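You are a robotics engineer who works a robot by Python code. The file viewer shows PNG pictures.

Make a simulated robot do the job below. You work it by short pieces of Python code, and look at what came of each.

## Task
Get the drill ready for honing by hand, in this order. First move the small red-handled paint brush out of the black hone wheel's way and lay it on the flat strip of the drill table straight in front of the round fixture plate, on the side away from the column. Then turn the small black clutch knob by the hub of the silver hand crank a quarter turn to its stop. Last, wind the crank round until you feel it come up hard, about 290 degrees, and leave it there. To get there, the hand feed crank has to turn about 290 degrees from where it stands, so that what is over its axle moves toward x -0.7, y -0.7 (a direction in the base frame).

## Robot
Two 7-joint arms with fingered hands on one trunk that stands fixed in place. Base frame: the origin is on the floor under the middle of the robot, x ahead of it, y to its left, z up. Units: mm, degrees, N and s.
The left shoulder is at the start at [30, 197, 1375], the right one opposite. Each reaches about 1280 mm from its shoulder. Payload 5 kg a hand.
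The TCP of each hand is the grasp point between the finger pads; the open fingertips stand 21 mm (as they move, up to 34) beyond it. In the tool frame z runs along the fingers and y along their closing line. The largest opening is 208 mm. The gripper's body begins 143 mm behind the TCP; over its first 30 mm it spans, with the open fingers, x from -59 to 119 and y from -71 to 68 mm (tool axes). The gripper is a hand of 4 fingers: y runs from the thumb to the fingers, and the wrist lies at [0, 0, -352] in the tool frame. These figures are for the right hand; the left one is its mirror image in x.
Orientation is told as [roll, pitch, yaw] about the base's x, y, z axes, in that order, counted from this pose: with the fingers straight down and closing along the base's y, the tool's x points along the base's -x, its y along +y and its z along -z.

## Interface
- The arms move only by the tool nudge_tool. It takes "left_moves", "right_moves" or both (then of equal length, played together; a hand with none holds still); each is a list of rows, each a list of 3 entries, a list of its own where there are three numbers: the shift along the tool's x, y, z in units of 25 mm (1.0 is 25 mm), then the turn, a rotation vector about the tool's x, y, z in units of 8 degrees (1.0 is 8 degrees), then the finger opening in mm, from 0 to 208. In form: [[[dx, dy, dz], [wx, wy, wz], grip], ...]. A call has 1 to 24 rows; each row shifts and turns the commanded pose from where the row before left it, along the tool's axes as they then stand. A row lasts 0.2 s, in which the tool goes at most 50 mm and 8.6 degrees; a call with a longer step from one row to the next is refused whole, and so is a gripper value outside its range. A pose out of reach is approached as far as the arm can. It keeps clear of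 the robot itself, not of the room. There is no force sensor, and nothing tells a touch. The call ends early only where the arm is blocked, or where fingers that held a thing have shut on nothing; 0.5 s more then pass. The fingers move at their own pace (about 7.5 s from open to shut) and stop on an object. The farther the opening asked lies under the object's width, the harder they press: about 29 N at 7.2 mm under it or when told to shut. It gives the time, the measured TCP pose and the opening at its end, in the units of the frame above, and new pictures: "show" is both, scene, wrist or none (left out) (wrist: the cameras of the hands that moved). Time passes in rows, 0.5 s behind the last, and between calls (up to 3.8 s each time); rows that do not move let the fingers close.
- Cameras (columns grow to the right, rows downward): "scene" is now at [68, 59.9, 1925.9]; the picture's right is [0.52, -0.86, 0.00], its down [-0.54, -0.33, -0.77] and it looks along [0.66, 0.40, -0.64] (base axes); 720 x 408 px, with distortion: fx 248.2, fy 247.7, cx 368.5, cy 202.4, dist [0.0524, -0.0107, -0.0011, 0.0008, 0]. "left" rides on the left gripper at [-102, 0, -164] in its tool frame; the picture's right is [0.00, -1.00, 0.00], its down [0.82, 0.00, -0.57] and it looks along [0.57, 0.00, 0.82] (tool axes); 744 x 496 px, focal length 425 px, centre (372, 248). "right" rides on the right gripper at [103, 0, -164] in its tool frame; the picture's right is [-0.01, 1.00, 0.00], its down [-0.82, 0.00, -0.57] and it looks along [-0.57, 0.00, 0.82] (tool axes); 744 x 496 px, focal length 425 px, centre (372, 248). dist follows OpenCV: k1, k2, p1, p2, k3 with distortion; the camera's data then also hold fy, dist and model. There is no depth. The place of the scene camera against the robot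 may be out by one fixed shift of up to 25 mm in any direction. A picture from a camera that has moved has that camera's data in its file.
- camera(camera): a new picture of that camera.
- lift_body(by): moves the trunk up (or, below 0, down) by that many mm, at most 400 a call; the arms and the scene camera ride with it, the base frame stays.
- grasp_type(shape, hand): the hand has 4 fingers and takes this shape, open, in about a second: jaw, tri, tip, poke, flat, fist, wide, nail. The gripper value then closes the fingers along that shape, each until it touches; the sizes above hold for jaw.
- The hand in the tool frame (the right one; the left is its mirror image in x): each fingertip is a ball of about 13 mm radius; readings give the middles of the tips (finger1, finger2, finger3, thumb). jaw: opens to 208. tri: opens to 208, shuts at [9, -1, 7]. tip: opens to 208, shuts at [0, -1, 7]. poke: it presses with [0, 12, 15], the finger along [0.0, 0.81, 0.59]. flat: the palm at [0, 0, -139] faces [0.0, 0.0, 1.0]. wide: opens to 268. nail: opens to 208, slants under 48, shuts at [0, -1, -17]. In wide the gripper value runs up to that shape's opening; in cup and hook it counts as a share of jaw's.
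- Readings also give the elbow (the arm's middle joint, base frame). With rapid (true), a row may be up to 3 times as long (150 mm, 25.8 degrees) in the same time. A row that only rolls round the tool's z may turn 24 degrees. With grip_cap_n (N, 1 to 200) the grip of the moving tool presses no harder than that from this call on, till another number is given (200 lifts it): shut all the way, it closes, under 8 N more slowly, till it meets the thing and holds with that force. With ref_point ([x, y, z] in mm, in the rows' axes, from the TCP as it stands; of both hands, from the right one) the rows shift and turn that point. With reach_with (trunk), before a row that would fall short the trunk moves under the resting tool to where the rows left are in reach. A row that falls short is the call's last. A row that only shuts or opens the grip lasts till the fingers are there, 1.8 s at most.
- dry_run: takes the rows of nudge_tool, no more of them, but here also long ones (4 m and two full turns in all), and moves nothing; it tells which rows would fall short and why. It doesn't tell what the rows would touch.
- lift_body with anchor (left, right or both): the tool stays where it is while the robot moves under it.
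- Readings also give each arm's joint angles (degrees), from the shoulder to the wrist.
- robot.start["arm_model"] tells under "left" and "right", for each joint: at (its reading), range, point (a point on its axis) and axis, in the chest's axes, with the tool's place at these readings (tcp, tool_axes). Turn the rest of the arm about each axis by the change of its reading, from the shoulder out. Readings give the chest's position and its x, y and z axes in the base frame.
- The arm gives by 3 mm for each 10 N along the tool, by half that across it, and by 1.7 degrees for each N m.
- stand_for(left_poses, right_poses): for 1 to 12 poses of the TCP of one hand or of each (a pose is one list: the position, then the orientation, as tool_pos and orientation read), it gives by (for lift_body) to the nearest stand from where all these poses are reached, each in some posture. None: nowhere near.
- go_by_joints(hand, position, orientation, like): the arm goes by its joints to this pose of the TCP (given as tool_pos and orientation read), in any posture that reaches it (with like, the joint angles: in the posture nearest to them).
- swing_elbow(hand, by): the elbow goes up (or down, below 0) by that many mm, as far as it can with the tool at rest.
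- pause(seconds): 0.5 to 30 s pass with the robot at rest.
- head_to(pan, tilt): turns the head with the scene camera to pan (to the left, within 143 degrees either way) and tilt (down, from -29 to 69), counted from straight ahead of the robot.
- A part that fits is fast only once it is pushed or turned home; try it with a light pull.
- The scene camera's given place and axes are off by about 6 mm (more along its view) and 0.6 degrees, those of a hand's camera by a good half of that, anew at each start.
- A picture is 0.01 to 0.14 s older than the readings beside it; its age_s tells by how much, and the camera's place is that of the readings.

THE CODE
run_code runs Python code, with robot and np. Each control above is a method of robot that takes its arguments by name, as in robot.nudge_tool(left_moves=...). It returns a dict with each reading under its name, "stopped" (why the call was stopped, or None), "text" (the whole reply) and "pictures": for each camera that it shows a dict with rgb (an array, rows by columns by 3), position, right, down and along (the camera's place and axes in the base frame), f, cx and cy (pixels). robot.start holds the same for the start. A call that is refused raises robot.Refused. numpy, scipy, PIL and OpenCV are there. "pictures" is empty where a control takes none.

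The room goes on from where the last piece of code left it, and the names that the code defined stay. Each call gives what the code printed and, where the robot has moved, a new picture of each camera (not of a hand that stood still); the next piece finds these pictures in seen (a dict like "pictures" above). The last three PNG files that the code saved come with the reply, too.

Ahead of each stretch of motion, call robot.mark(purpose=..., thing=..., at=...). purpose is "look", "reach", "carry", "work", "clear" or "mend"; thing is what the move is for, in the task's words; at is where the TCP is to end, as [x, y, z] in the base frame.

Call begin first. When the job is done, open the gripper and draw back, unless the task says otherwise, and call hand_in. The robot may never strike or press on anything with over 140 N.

Request:
begin()

```text
The code runs in /workdir/runs/start0.
clock: 0.0
left_tool_pos: [360.7, 545.2, 1557.8]
left_orientation: [-0.1, 0.2, -0.1]
left_grip_width: 207.8
left_shape: jaw
left_fingertips: [[-36.6, 117.2, 7.5], [-0.2, 116.3, 8.0], [36.6, 117.2, 8.1], [-0.3, -120.3, 6.4]]
left_joint angles: [27.6, -12.7, 3.3, 88.8, -17.6, 95.0, 62.7]
left_elbow: [-24.3, 330.3, 1831.4]
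right_tool_pos: [550.8, 40.6, 1664.9]
right_orientation: [-0.1, 0.2, 0.0]
right_grip_width: 207.8
right_shape: jaw
right_fingertips: [[37.3, 115.9, 9.0], [-0.5, 115.5, 8.6], [-36.8, 116.4, 9.3], [-0.1, -119.1, 5.8]]
right_joint angles: [-32.8, 26.8, 14.0, 54.0, -21.9, 113.2, -50.2]
right_elbow: [237.5, -198.1, 1808.1]
trunk travel left (down, up): [-228.0, 262.0]
chest position: [3.0, 3.4, 1373.5]
chest axes: [[1.0, -0.0002, -0.0024], [0.0002, 1.0, -0.0017], [0.0024, 0.0017, 1.0]]
head pan, tilt: [31.2, 39.4]
at 0 s; pictures: scene, right, left
```

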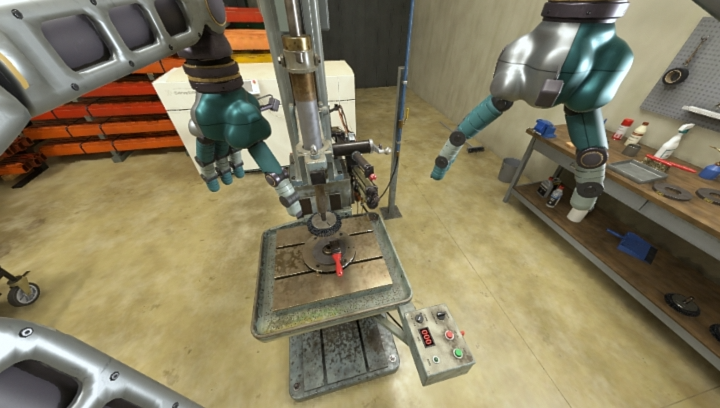

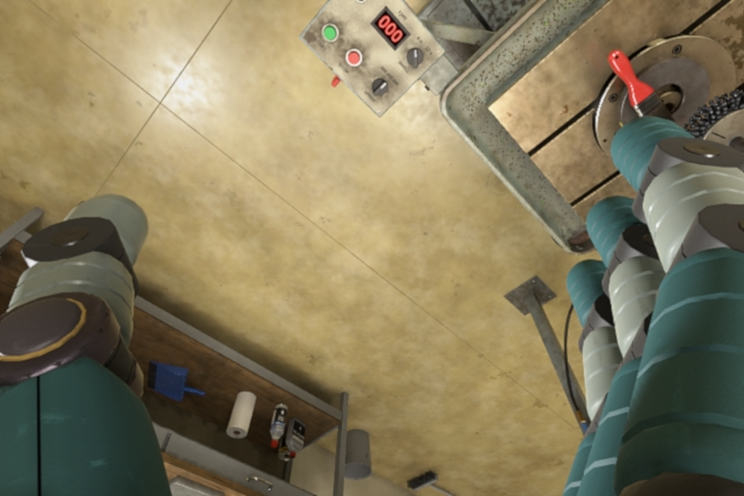

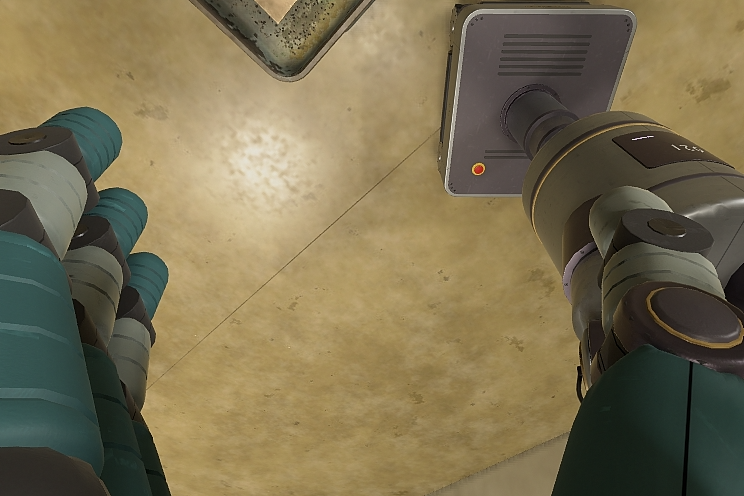

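```python
import numpy as np, cv2, json
from PIL import Image
s=robot.start
print(s.keys())
print(s['arm_model'])
for k,p in s['pictures'].items():
    print(k,{a:b for a,b in p.items() if a!='rgb'})
def crop(p,box,sc,name):
    im=Image.fromarray(np.asarray(p['rgb']).astype(np.uint8)).crop(box)
    im=im.resize((int(im.width*sc),int(im.height*sc)),Image.BICUBIC); im.save(name)
crop(s['pictures']['scene'],(240,100,440,340),5,'a.png')
crop(s['pictures']['scene'],(310,120,410,220),10,'b.png')
crop(s['pictures']['right'],(484,0,744,260),4,'c.png')
```

```text
dict_keys(['stopped', 'text', 'clock', 'left_tool_pos', 'left_orientation', 'left_grip_width', 'left_shape', 'left_fingertips', 'left_joint angles', 'left_elbow', 'right_tool_pos', 'right_orientation', 'right_grip_width', 'right_shape', 'right_fingertips', 'right_joint angles', 'right_elbow', 'trunk travel left (down, up)', 'chest position', 'chest axes', 'head pan, tilt', 'pictures', 'arm_model'])
{'left': {'at': [27.61, -12.69, 3.27, 88.76, -17.55, 95.02, 62.69], 'range': [[-129.0, 129.0], [-84.0, 118.0], [-147.0, 147.0], [2.0, 147.0], [-164.0, 164.0], [-115.0, 115.0], [-172.0, 172.0]], 'point': [[27.1, 133.7, -165.2], [26.7, 194.5, 2.1], [-1.6, 228.5, 138.7], [-29.2, 327.5, 460.3], [86.6, 401.8, 514.2], [352.3, 538.9, 541.8], [352.5, 539.1, 471.8]], 'axis': [[-0.0022, 0.3413, 0.94], [-0.4628, 0.8329, -0.3035], [0.1969, -0.2372, -0.9513], [-0.4127, 0.8601, -0.2999], [-0.8849, -0.4566, -0.092], [-0.4586, 0.8886, 0.0004], [-0.0037, -0.0024, 1.0]], 'slides': [False, False, False, False, False, False, False], 'tcp': [353.6, 539.7, 189.7], 'tool_axes': [[-1.0, 0.0002, -0.0037], [0.0002, 1.0, 0.0024], [0.0037, 0.0024, -1.0]]}, 'right': {'at': [-32.77, 26.8, 14.0, 54.04, -21.88, 113.21, -50.24], 'range': [[-129.0, 129.0],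 [-84.0, 118.0], [-147.0, 147.0], [2.0, 147.0], [-164.0, 164.0], [-115.0, 115.0], [-172.0, 172.0]], 'point': [[27.1, -137.9, -165.7], [26.7, -199.3, 1.4], [80.8, -210.5, 133.9], [232.8, -203.1, 435.3], [330.4, -142.7, 528.3], [542.1, 33.5, 647.9], [542.4, 33.7, 577.9]], 'axis': [[0.0022, 0.3445, -0.9388], [-0.542, 0.7893, 0.2884], [0.3769, -0.0784, 0.923], [-0.7077, 0.6185, 0.3415], [0.7051, 0.5867, 0.3983], [-0.6395, 0.7688, -0.0004], [0.0037, 0.0026, -1.0]], 'slides': [False, False, False, False, False, False, False], 'tcp': [543.4, 34.4, 295.7], 'tool_axes': [[-1.0, 0.0001, -0.0037], [0.0001, 1.0, 0.0026], [0.0037, 0.0026, -1.0]]}}
scene {'position': array([  68. ,   59.9, 1925.9]), 'right': array([ 5.172e-01, -8.559e-01,  2.000e-04]), 'down': array([-0.5445, -0.3293, -0.7714]), 'along': array([ 0.6603,  0.3988, -0.6363]), 'f': 248.2, 'cx': 368.5, 'cy': 202.4, 'fy': 247.7, 'dist': array([ 0.0524, -0.0107, -0.0011,  0.0008,  0.    ]), 'model': 'radial', 'age_s': 0.022}
right {'position': array([ 448.4,   41.5, 1829.1]), 'right': array([5.3e-03, 1.0e+00, 5.0e-04]), 'down': array([ 0.821 , -0.0046,  0.571 ]), 'along': array([ 0.5709, -0.0026, -0.821 ]), 'f': 424.6, 'cx': 372.0, 'cy': 248.0, 'age_s': 0.041}
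left {'position': array([ 462.4,  546.1, 1720.5]), 'right': array([ 0.0045, -1.    ,  0.    ]), 'down': array([-0.8203, -0.0038,  0.5719]), 'along': array([-0.5719, -0.0026, -0.8203]), 'f': 424.6, 'cx': 372.0, 'cy': 248.0, 'age_s': 0.046}
at 0 s; pictures: a.png, b.png, c.png
```

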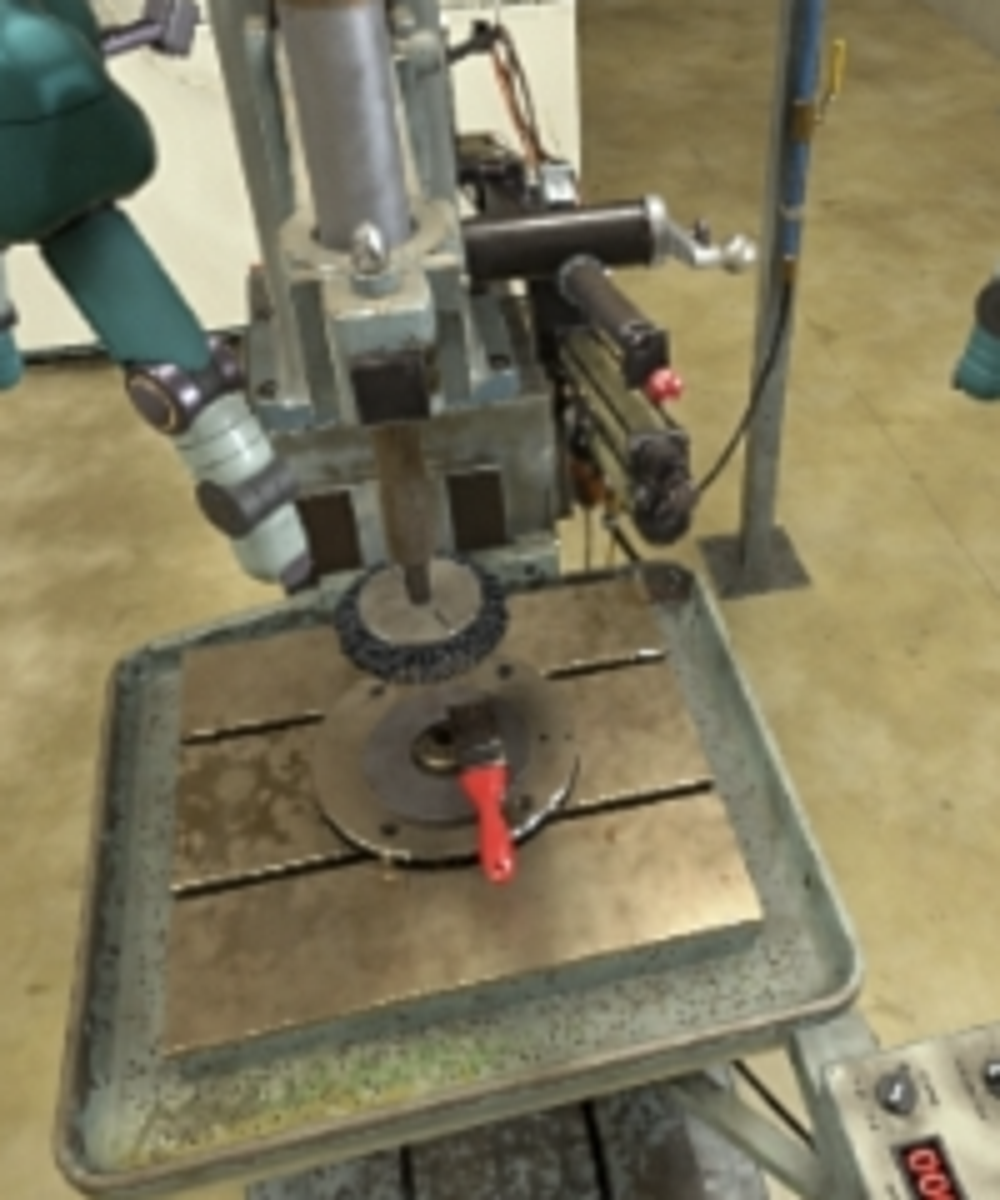

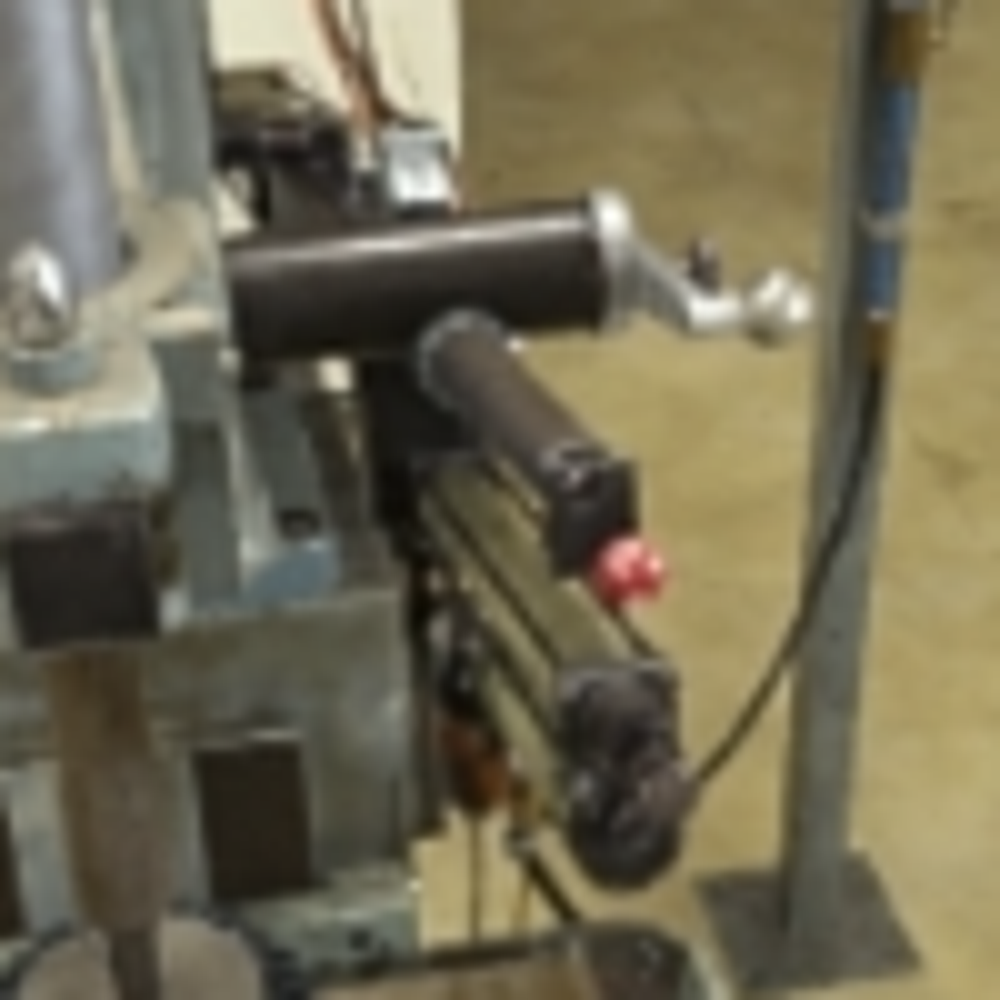

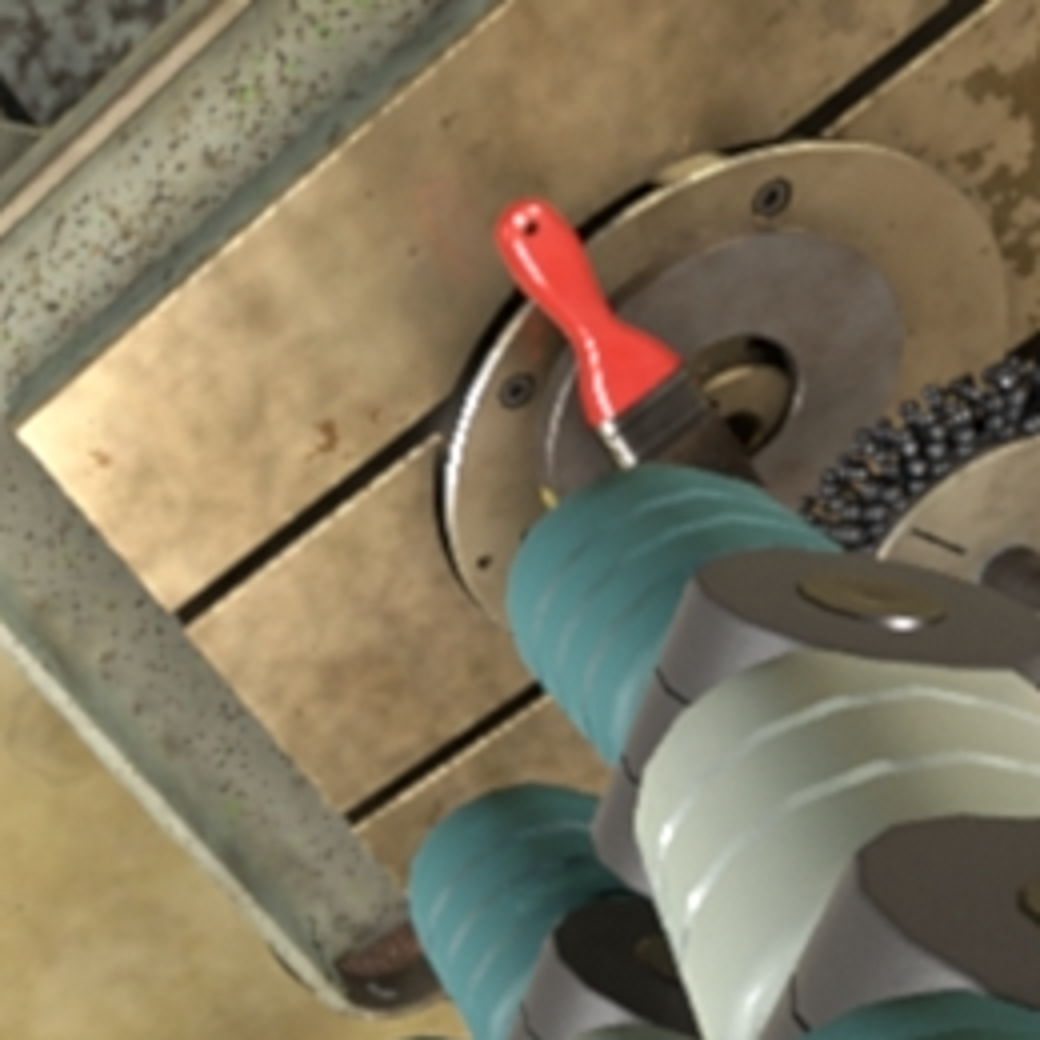

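```python
from scipy.spatial.transform import Rotation as Rot
from scipy.optimize import least_squares
np.set_printoptions(precision=1,suppress=True,linewidth=150)
def ray(p,uv):
    if 'dist' in p:
        K=np.array([[p['f'],0,p['cx']],[0,p.get('fy',p['f']),p['cy']],[0,0,1.]])
        x,y=cv2.undistortPoints(np.array([[uv]],float),K,np.array(p['dist'],float))[0,0]
    else: x,y=(uv[0]-p['cx'])/p['f'],(uv[1]-p['cy'])/p['f']
    d=np.array(p['along'])+x*np.array(p['right'])+y*np.array(p['down'])
    return np.array(p['position'],float),d/np.linalg.norm(d)
def proj(p,X):
    X=np.atleast_2d(X)-p['position']
    c=np.stack([X@p['right'],X@p['down'],X@p['along']],1)
    K=np.array([[p['f'],0,p['cx']],[0,p.get('fy',p['f']),p['cy']],[0,0,1.]])
    return cv2.projectPoints(c,np.zeros(3),np.zeros(3),K,np.array(p.get('dist',np.zeros(5)),float))[0][:,0]
def tri(*obs):
    A=np.zeros((3,3));b=np.zeros(3);rs=[ray(p,uv) for p,uv in obs]
    for o,d in rs:
        M=np.eye(3)-np.outer(d,d);A+=M;b+=M@o
    X=np.linalg.solve(A,b)
    return X,[round(float(np.linalg.norm(np.cross(X-o,d))),1) for o,d in rs]
def onz(p,uv,z):
    o,d=ray(p,uv);return o+d*(z-o[2])/d[2]
S0,R0,L0=[s['pictures'][k] for k in('scene','right','left')]
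sa=lambda u,v:(240+u/5,100+v/5); rc=lambda u,v:(484+u/4,v/4)
for n,a,b in [('hole',(497,868),(530,228)),('corner',(762,918),(15,432)),('slot1',(712,785),(180,618)),('slot2',(665,655),(348,820)),('screw1',(521,803),(517,390)),('screw2',(390,830),(771,197)),('ferr R',(506,765),(595,428)),('ferr L',(459,772),(684,365)),('wheel mark',(440,617),(938,543)),('tray corner',(690,575),(345,1005))]:
    print(n,*tri((S0,sa(*a)),(R0,rc(*b))))
print('green',tri((S0,(458.5,352.5)),(R0,(330,33))))
print('red',tri((S0,(449.5,334.5)),(R0,(354,58))))
print('post foot',tri((S0,sa(810,583)),(R0,(535,276))),onz(S0,sa(810,583),0),onz(R0,(504,295),0),onz(R0,(535,276),0))
crop(S0,(300,200,380,290),12,'a.png')
crop(S0,(180,0,440,230),4,'b.png')
crop(L0,(170,0,400,100),4,'c.png')
```

```text
hole [640.1 580.7 820.7] [0.7, 0.7]
corner [770.9 334.1 751.9] [2.7, 2.7]
slot1 [894.  461.9 755.2] [2.5, 2.5]
slot2 [1053.9  619.2  745.9] [2.2, 2.2]
screw1 [736.  619.5 791.7] [2.6, 2.6]
screw2 [627.4 715.9 805.8] [0.2, 0.2]
ferr R [745.3 645.2 834.4] [0.1, 0.1]
ferr L [709.7 682.5 836.3] [0.3, 0.3]
wheel mark [ 741.8  708.8 1033.5] [0.2, 0.2]
tray corner [1262.5  696.4  685.9] [4.2, 4.2]
green (array([586.8, -43.5, 835.7]), [3.7, 3.7])
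red (array([637.2,   5.4, 829.7]), [3.8, 3.8])
post foot (array([1277.1,  532.2,  770.3]), [23.8, 23.8]) [2045.9  808.7    0. ] [2050.   784.5    0. ] [1913.   931.3    0. ]
at 0 s; pictures: a.png, b.png, c.png
```

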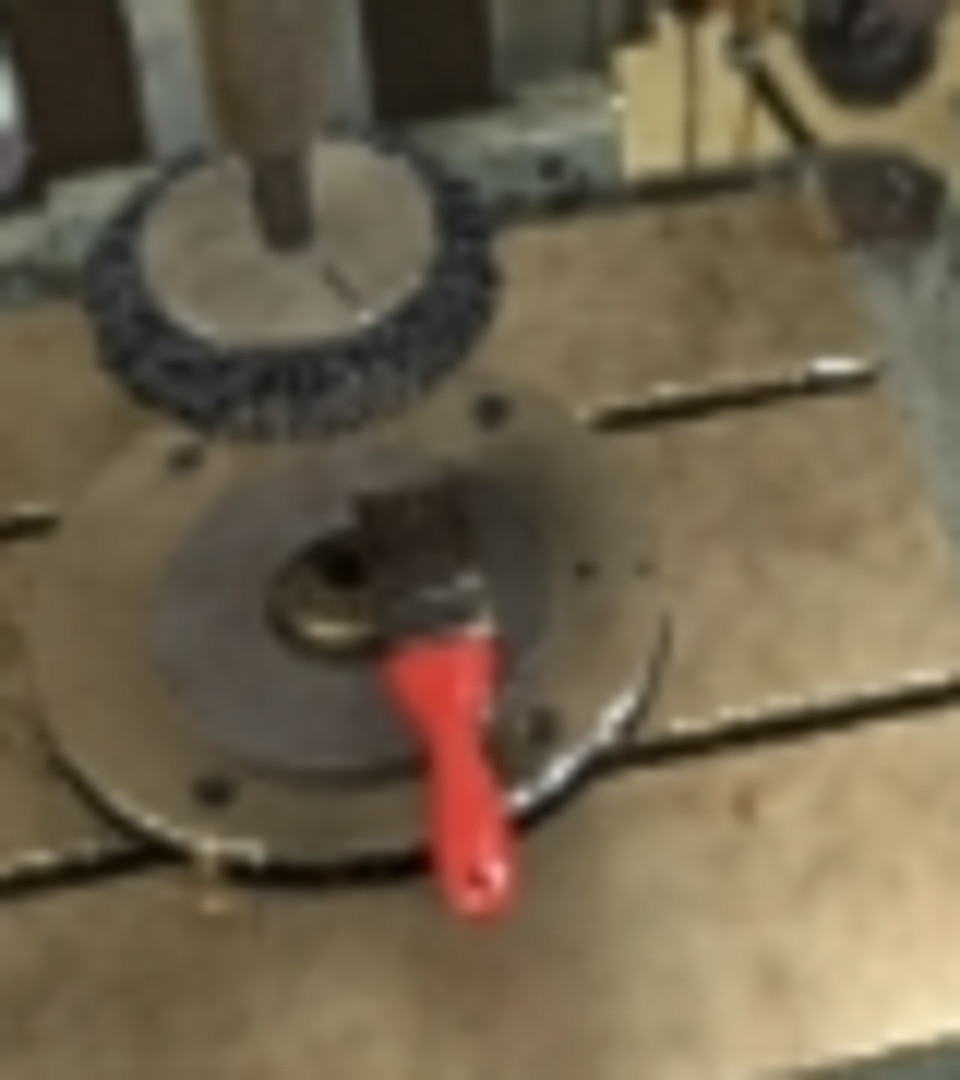

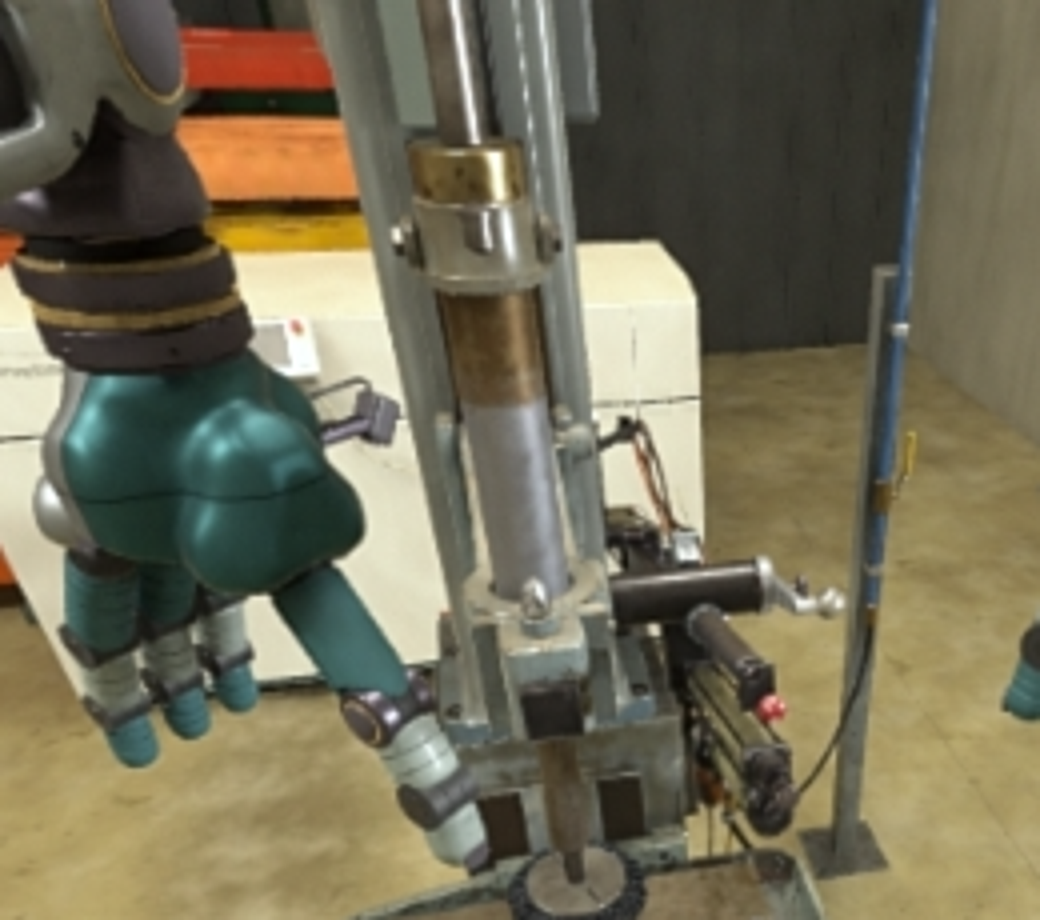

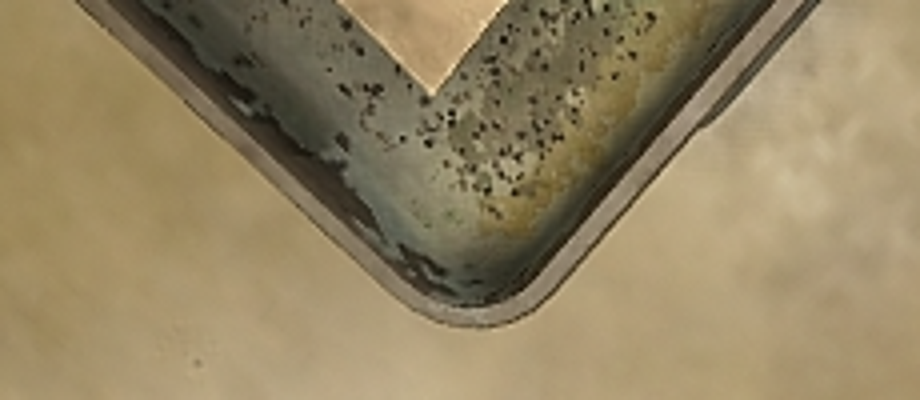

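```python
RB=np.diag([-1.,1,-1])
def o2R(o): return Rot.from_euler('xyz',o,degrees=True).as_matrix()@RB
def R2o(R): return Rot.from_matrix(R@RB).as_euler('xyz',degrees=True)
def pose(r,h): return np.array(r[h+'_tool_pos'],float),o2R(r[h+'_orientation'])
def tips(r,h):
    p,R=pose(r,h);return p+np.array(r[h+'_fingertips'])@R.T
from PIL import ImageDraw
def cropm(p,box,sc,name,pts=None,rad=None,lines=None):
    im=Image.fromarray(np.asarray(p['rgb']).astype(np.uint8)).crop(box)
    im=im.resize((int(im.width*sc),int(im.height*sc)),Image.BICUBIC);d=ImageDraw.Draw(im)
    if pts is not None:
        pts=np.atleast_2d(pts)
        for X,uv in zip(pts,proj(p,pts)):
            u,v=(uv-np.array(box[:2]))*sc
            r=3 if rad is None else rad*p['f']/((X-p['position'])@p['along'])*sc
            d.ellipse([u-r,v-r,u+r,v+r],outline=(255,0,255))
    for L in (lines or []):
        q=(proj(p,np.array(L))-np.array(box[:2]))*sc
        d.line([tuple(a) for a in q],fill=(0,255,255))
    im.save(name)
cropm(S0,(180,130,320,230),8,'a.png',tips(s,'left'),13)
cropm(S0,(420,130,620,230),6,'b.png',tips(s,'right'),13)
print(tri((S0,sa(165,1056)),(L0,(170+433/4,96/4))))
cropm(R0,(0,0,744,496),1.5,'c.png',tips(s,'right'),13)
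```

```text
(array([340.3, 734.2, 789.3]), [7.7, 7.7])
at 0 s; pictures: a.png, b.png, c.png
```

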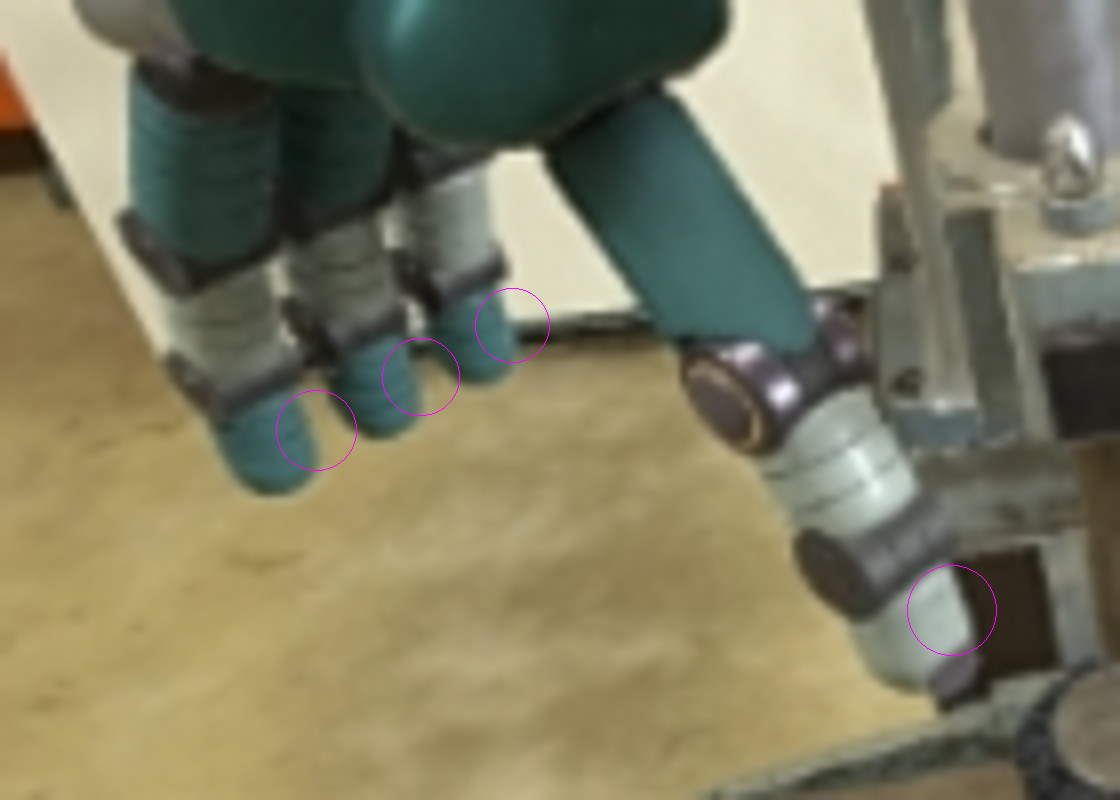

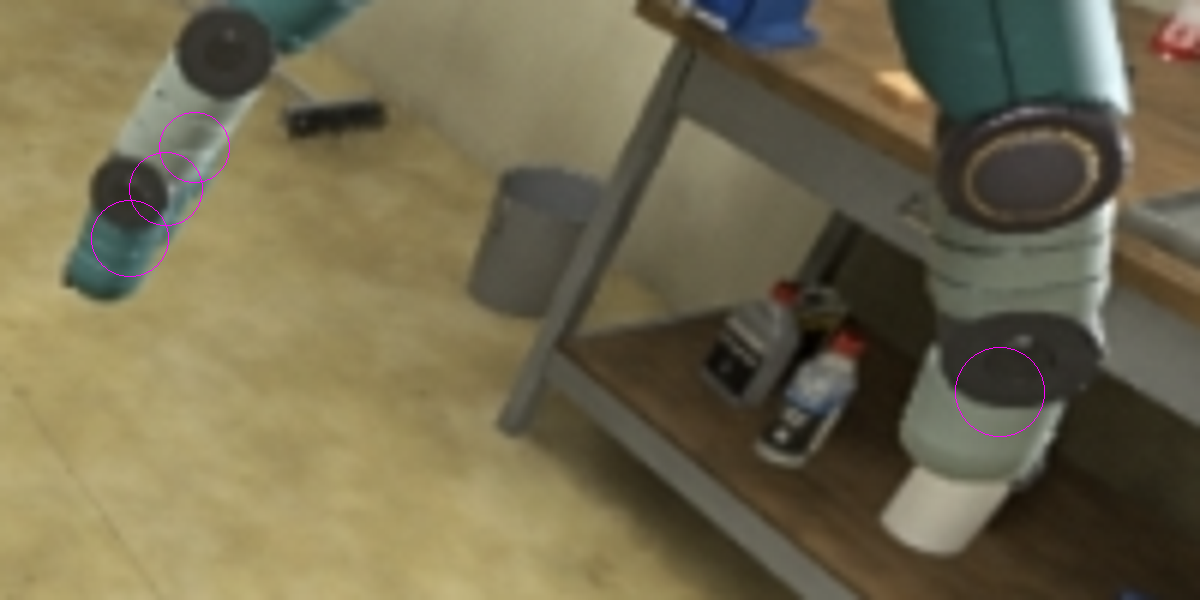

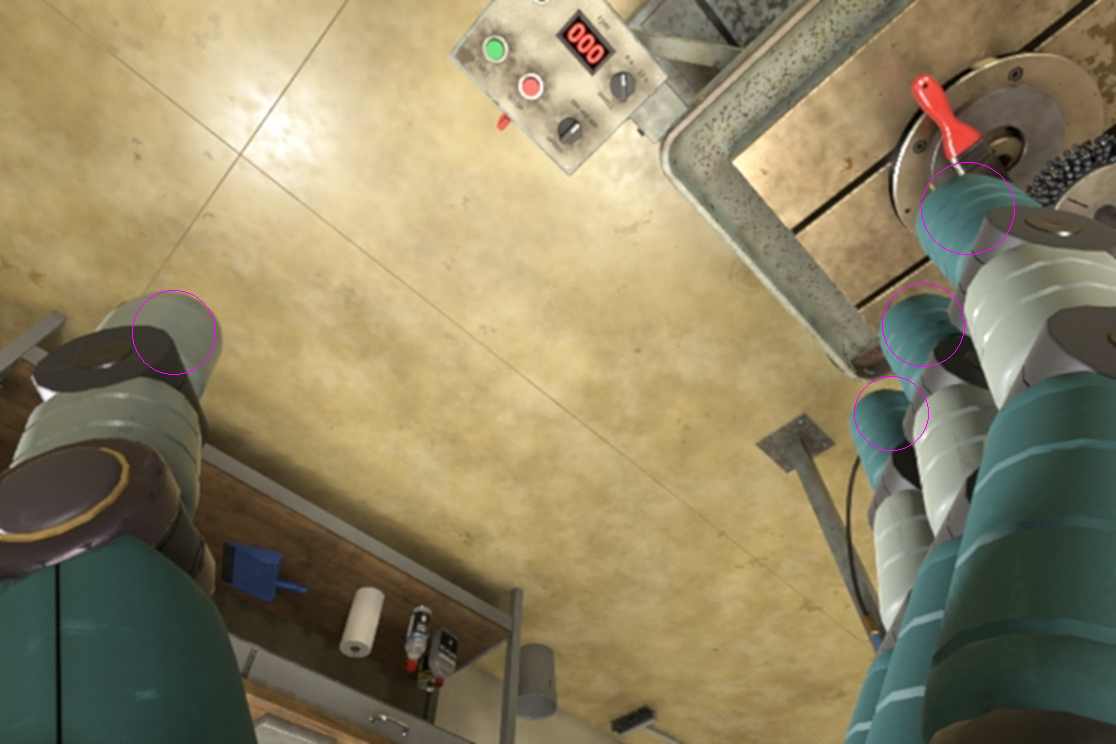

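```python
crop(S0,(450,110,700,290),5,'a.png')
crop(R0,(120,260,600,496),2.5,'b.png')
cropm(L0,(0,0,744,496),1.5,'c.png',tips(s,'left'),13)
```

```text
at 0 s; pictures: a.png, b.png, c.png
```

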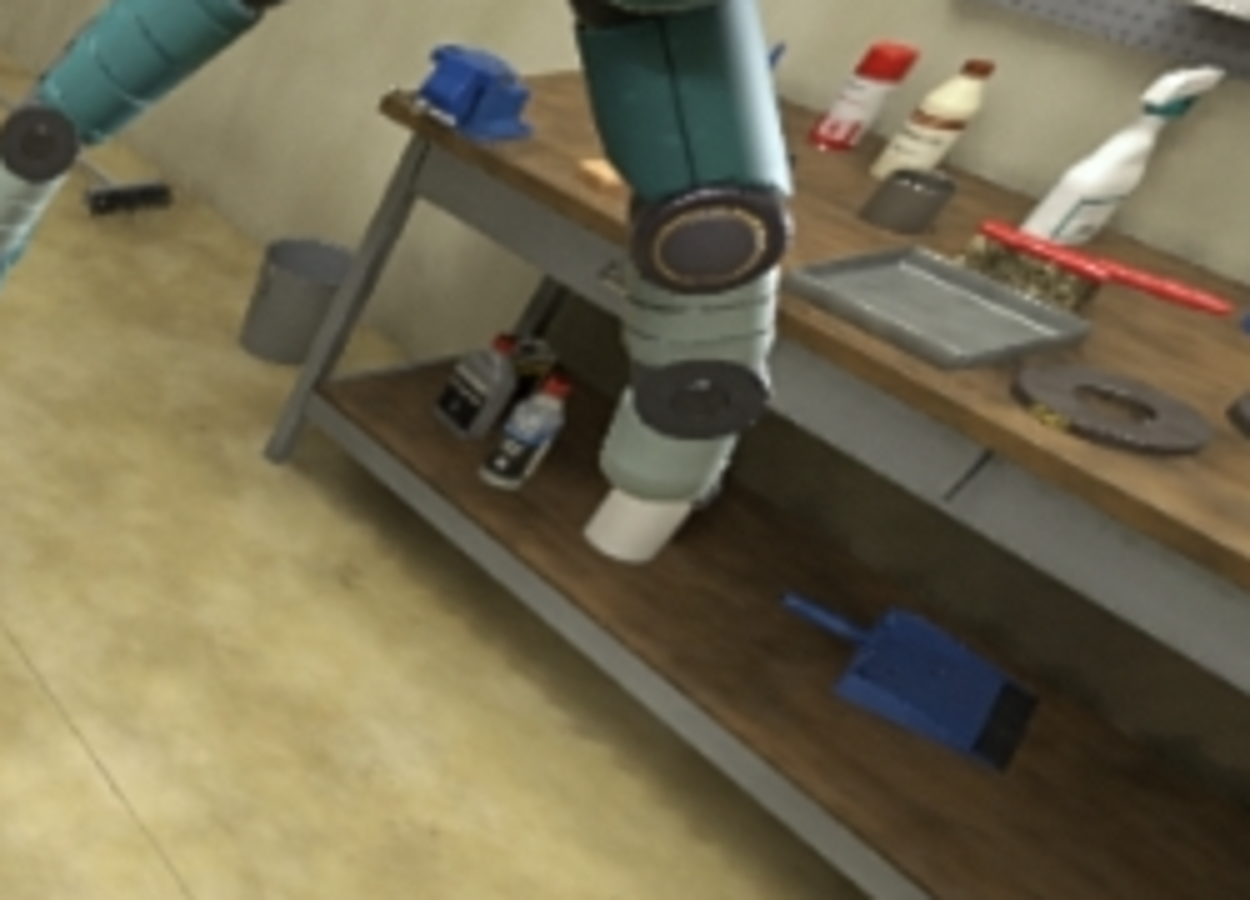

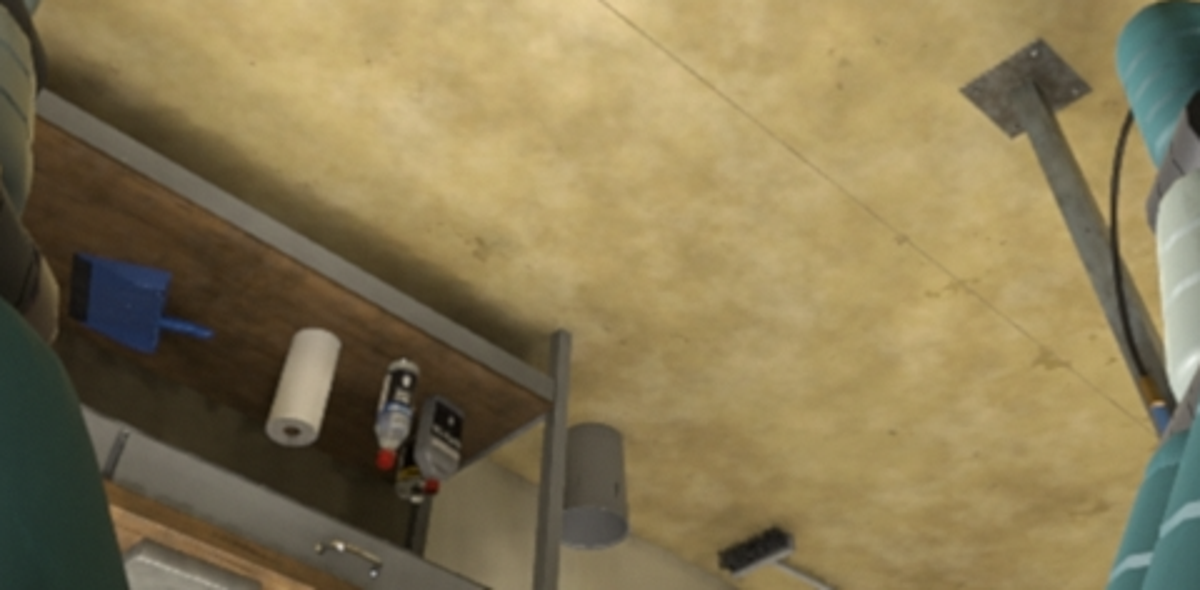

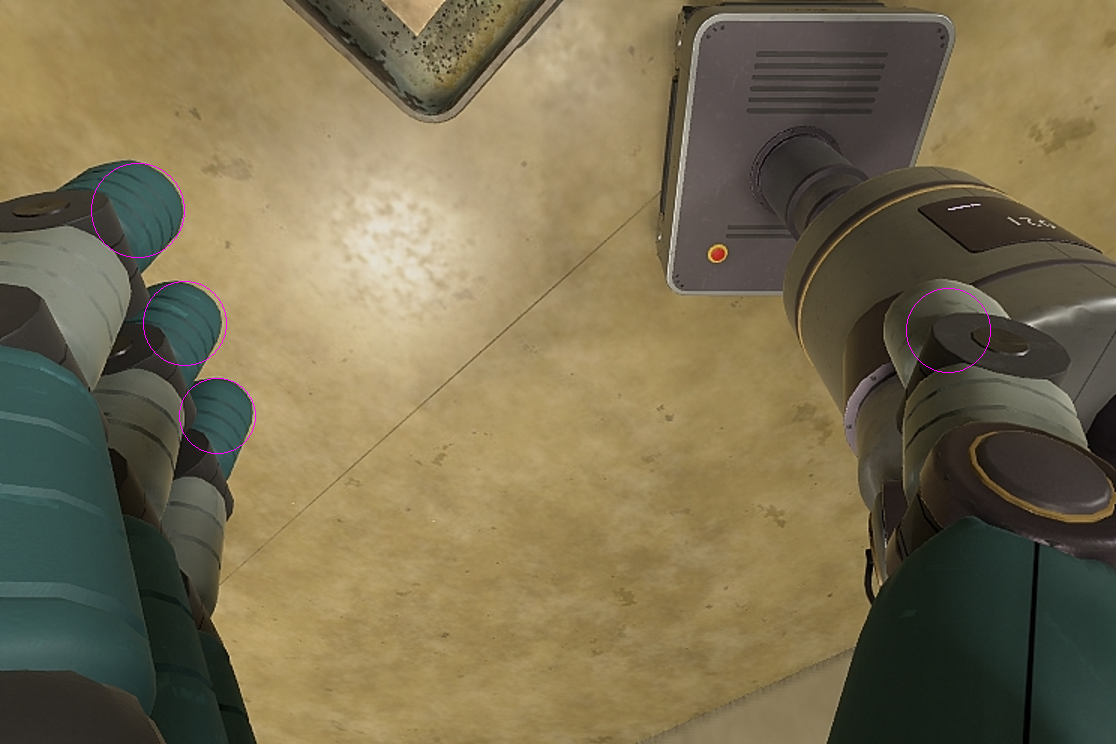

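```python
crop(S0,(390,290,490,400),9,'a.png')
crop(R0,(290,0,470,130),6,'b.png')
crop(R0,(490,260,570,330),10,'c.png')
```

```text
at 0 s; pictures: a.png, b.png, c.png
```

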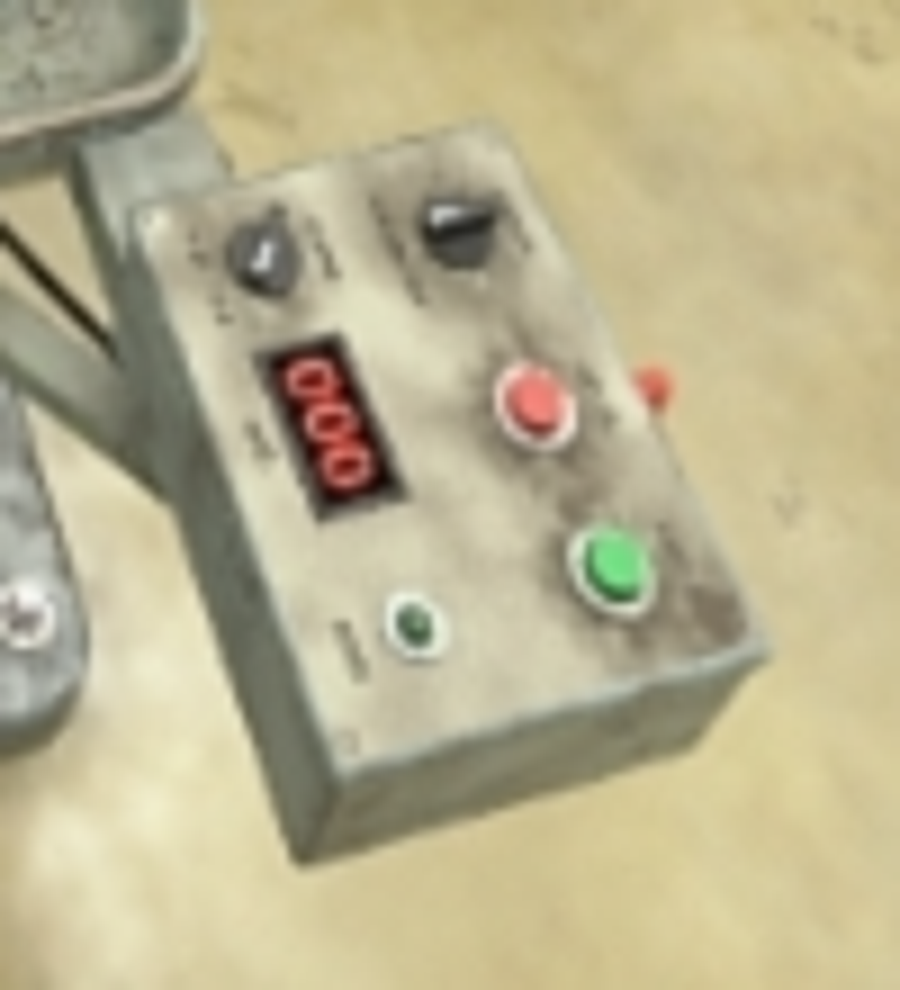

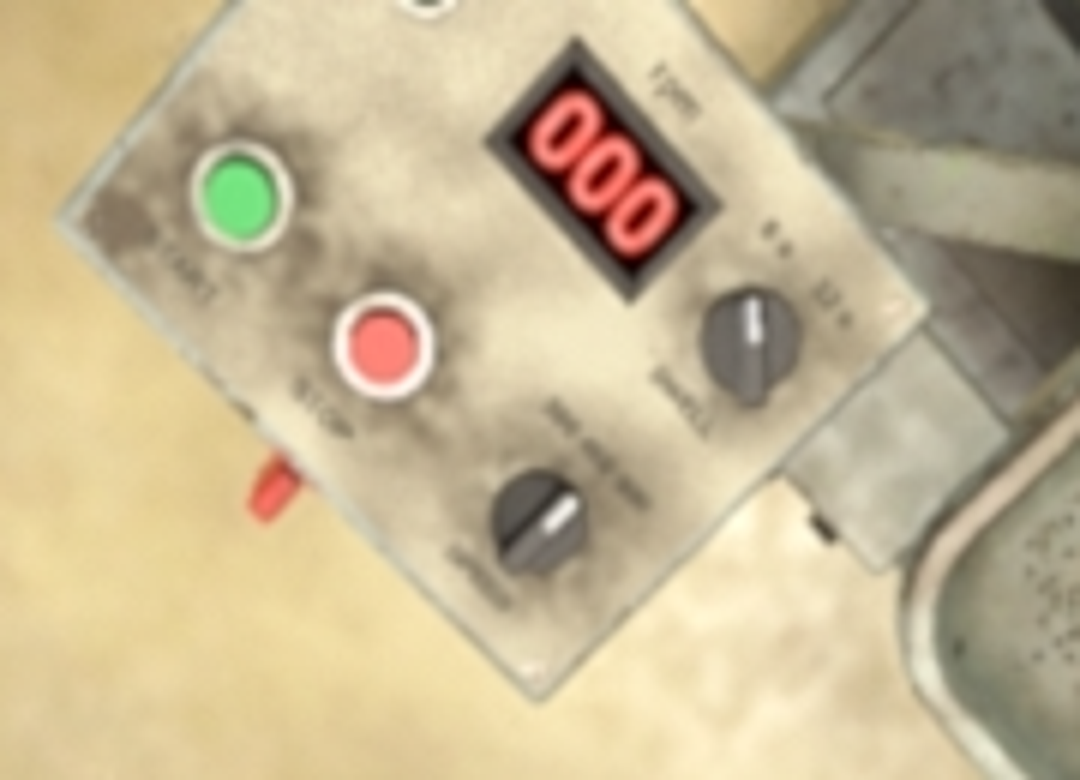

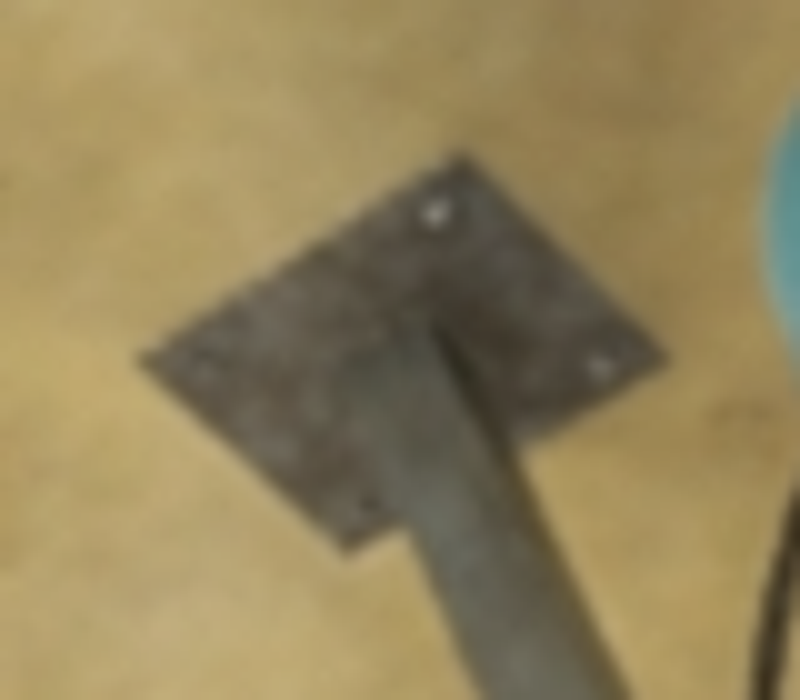

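```python
for k,p in s['pictures'].items(): p['cam']=k
CAL=np.zeros(21)
IDX={'scene':0,'right':6,'left':12}
def fix(p,cal=None):
    cal=CAL if cal is None else cal
    i=IDX[p['cam']];A=np.stack([p['right'],p['down'],p['along']],1)
    q=dict(p);q['position']=p['position']+A@cal[i:i+3]+(cal[18:21] if i==0 else 0)
    A=A@Rot.from_rotvec(np.radians(cal[i+3:i+6])).as_matrix()
    q['right'],q['down'],q['along']=A.T;return q
PRI=np.array([4,4,6,.4,.4,.4]+[2.3,2.3,3.5,.25,.25,.25]*2+[11,11,11])
KN=[] # (pic, X, uv, sigma)
tl,tr=tips(s,'left'),tips(s,'right')
for X,uv in zip(tl,[(476,345),(378,397),(271,452),(912,645)]): KN.append((S0,X,(180+uv[0]/8,130+uv[1]/8),.8))
for X,uv in zip(tr[[0,3]],[(105,262),(955,430)]): KN.append((S0,X,(420+uv[0]/6,130+uv[1]/6),.9))
for X,uv in zip(tr,[(965,222),(921,335),(888,427),(178,333)]): KN.append((R0,X,(uv[0]/1.5,uv[1]/1.5),3))
for X,uv in zip(tl,[(135,208),(180,323),(215,415),(935,324)]): KN.append((L0,X,(uv[0]/1.5,uv[1]/1.5),3 if uv[0]<900 else 8))
s1=lambda u,v:(450+u/5,110+v/5); r1=lambda u,v:(120+u/2.5,260+v/2.5)
s2=lambda u,v:(390+u/9,290+v/9); r2=lambda u,v:(290+u/6,v/6); r3=lambda u,v:(490+u/10,260+v/10)
OB={}
for n,a,b in [('hole',(497,868),(530,228)),('T_cornerR',(762,918),(15,432)),('T_slot1',(712,785),(180,618)),('T_slot2',(665,655),(348,820)),('P_screw1',(523,803),(517,390)),('P_screw2',(389,830),(771,197)),('ferrR',(506,765),(595,428)),('ferrL',(459,772),(684,365)),('wheelmark',(442,619),(938,543))]:
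    OB[n]=[(S0,sa(*a)),(R0,rc(*b))]
OB['T_cornerL']=[(S0,sa(165,1056)),(L0,(170+433/4,96/4))]
for n,a,b in [('pan',(787,598),(213,334)),('pan2',(1003,771),(75,253)),('cap1',(557,386),(386,459)),('cap2',(504,345),(431,486)),('F_leg',(276,460),(562,332)),('F_spot',(347,576),(482,249))]:
    OB[n]=[(S0,s1(*a)),(R0,r1(*b))]
for n,a,b in [('green',(616,563),(240,195)),('red',(538,400),(384,345)),('zero',(328,424),(602,174)),('boxc',(770,655),(57,220)),('boxc2',(135,208),(930,310))]:
    OB[n]=[(S0,s2(*a)),(R0,r2(*b))]
OB['F_foot1']=[(S0,sa(811,584)),(R0,r3(135,360))];OB['F_foot2']=[(S0,sa(719,599)),(R0,r3(462,148))];OB['F_foot3']=[(S0,sa(786,528)),(R0,r3(348,556))]
def bundle(verbose=True):
    global CAL,PT
    names=list(OB);x0=np.concatenate([CAL,[770,800]]+[tri(*[(fix(p),uv) for p,uv in OB[n]])[0] for n in names])
    def res(x):
        cal=x[:21];r=list(cal/PRI);ca={}
        def F(p):
            if id(p) not in ca: ca[id(p)]=fix(p,cal)
            return ca[id(p)]
        for p,X,uv,sg in KN: r+=list((proj(F(p),X)[0]-uv)/sg)
        for i,n in enumerate(names):
            X=x[23+3*i:26+3*i]
            for p,uv in OB[n]: r+=list((proj(F(p),X)[0]-uv)/(.5 if p['cam']=='scene' else .8))
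            if n[:2]=='T_': r.append((X[2]-x[21])/1)
            if n[:2]=='P_': r.append((X[2]-x[22])/1)
            if n[:2]=='F_': r.append((X[2]-2)/4)
        return np.array(r)
    o=least_squares(res,x0,loss='soft_l1');CAL=o.x[:21]
    PT={n:o.x[23+3*i:26+3*i] for i,n in enumerate(names)}
    print('cal',np.round(CAL,2).tolist(),'zT,zP',o.x[21:23],'rms',np.sqrt(np.mean(o.fun**2)))
    if verbose:
        for n in names: print(n,PT[n],D(PT[n]),[np.round(proj(fix(p),PT[n])[0]-uv,1).tolist() for p,uv in OB[n]])
U=np.array([1,1,0])/2**.5;V=np.array([1,-1,0])/2**.5;Z=np.array([0,0,1.])
D=lambda X:np.array([X@U,X@V,X[2]])
B=lambda u,v,z:u*U+v*V+z*Z
bundle()
```

```text
cal [0.69, -1.01, 0.12, -0.16, 0.37, -0.09, 0.27, -2.75, -1.67, -0.16, -0.1, -0.24, 0.75, 0.15, -0.42, -0.16, 0.13, 0.05, 8.95, -1.8, 6.31] zT,zP [807.9 854.9] rms 0.3876537598093923
hole [628.  548.4 872.6] [831.9  56.3 872.6] [[0.0, 0.0], [0.0, 0.0]]
T_cornerR [752.7 313.4 807.9] [753.9 310.6 807.9] [[0.0, 0.1], [0.1, 0.0]]
T_slot1 [870.8 436.  808. ] [924.1 307.5 808. ] [[-0.2, 0.3], [-0.0, 0.3]]
T_slot2 [1017.   581.3  808. ] [1130.2  308.1  808. ] [[-0.1, 0.3], [-0.0, 0.3]]
P_screw1 [715.8 578.7 854.9] [915.3  97.  854.9] [[0.2, 0.2], [0.3, 0.1]]
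P_screw2 [616.6 679.4 854.9] [916.4 -44.4 854.9] [[-0.1, 0.0], [-0.0, 0.0]]
ferrR [726.1 607.4 890.1] [943.   83.9 890.1] [[-0.1, -0.1], [-0.1, -0.1]]
ferrL [692.8 643.3 890.5] [944.8  35.  890.5] [[-0.0, -0.0], [-0.0, -0.0]]
wheelmark [ 720.6  664.7 1081.5] [ 979.6   39.5 1081.5] [[-0.1, -0.1], [-0.1, -0.1]]
T_cornerL [345.5 722.  807.8] [ 754.8 -266.3  807.8] [[0.0, -0.3], [0.1, 0.2]]
pan [2603.1 -964.4  258.7] [1158.7 2522.6  258.7] [[-0.2, 0.1], [-0.3, 0.2]]
pan2 [ 2332.7 -1217.3   241. ] [ 788.7 2510.3  241. ] [[0.0, -0.0], [0.0, -0.0]]
cap1 [2794.4 -536.   456.9] [1597.  2355.   456.9] [[0.2, -0.1], [0.3, -0.2]]
cap2 [2981.  -457.5  417.7] [1784.4 2431.4  417.7] [[0.2, -0.0], [0.3, -0.1]]
F_leg [2943.1 -160.7    2. ] [1967.5 2194.7    2. ] [[-0.1, -0.0], [-0.3, 0.0]]
F_spot [2598.5 -351.7    1.9] [1588.7 2086.1    1.9] [[0.0, -0.1], [-0.1, -0.2]]
green [579.9 -46.6 878.1] [377.1 443.  878.1] [[-0.0, -0.0], [-0.1, 0.0]]
red [626.7   0.3 878.4] [443.4 443.  878.4] [[-0.1, -0.0], [-0.2, -0.0]]
zero [576.1  75.8 861.4] [461.  353.7 861.4] [[0.1, 0.0], [0.1, 0.0]]
boxc [ 591.  -112.8  853.2] [338.2 497.7 853.2] [[-0.0, -0.0], [-0.0, 0.0]]
boxc2 [618.1 190.2 866.3] [571.6 302.5 866.3] [[-0.1, -0.1], [-0.2, -0.0]]
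F_foot1 [2058.   781.8    2. ] [2008.   902.4    2. ] [[0.2, 0.2], [0.3, 0.1]]
F_foot2 [1904.4  935.     2. ] [2007.8  685.4    2. ] [[0.3, 0.3], [0.5, 0.2]]
F_foot3 [2209.5  927.8    2.1] [2218.4  906.3    2.1] [[-0.6, -0.3], [-0.7, -0.1]]
at 0 s; pictures: none, as the robot has not moved
```

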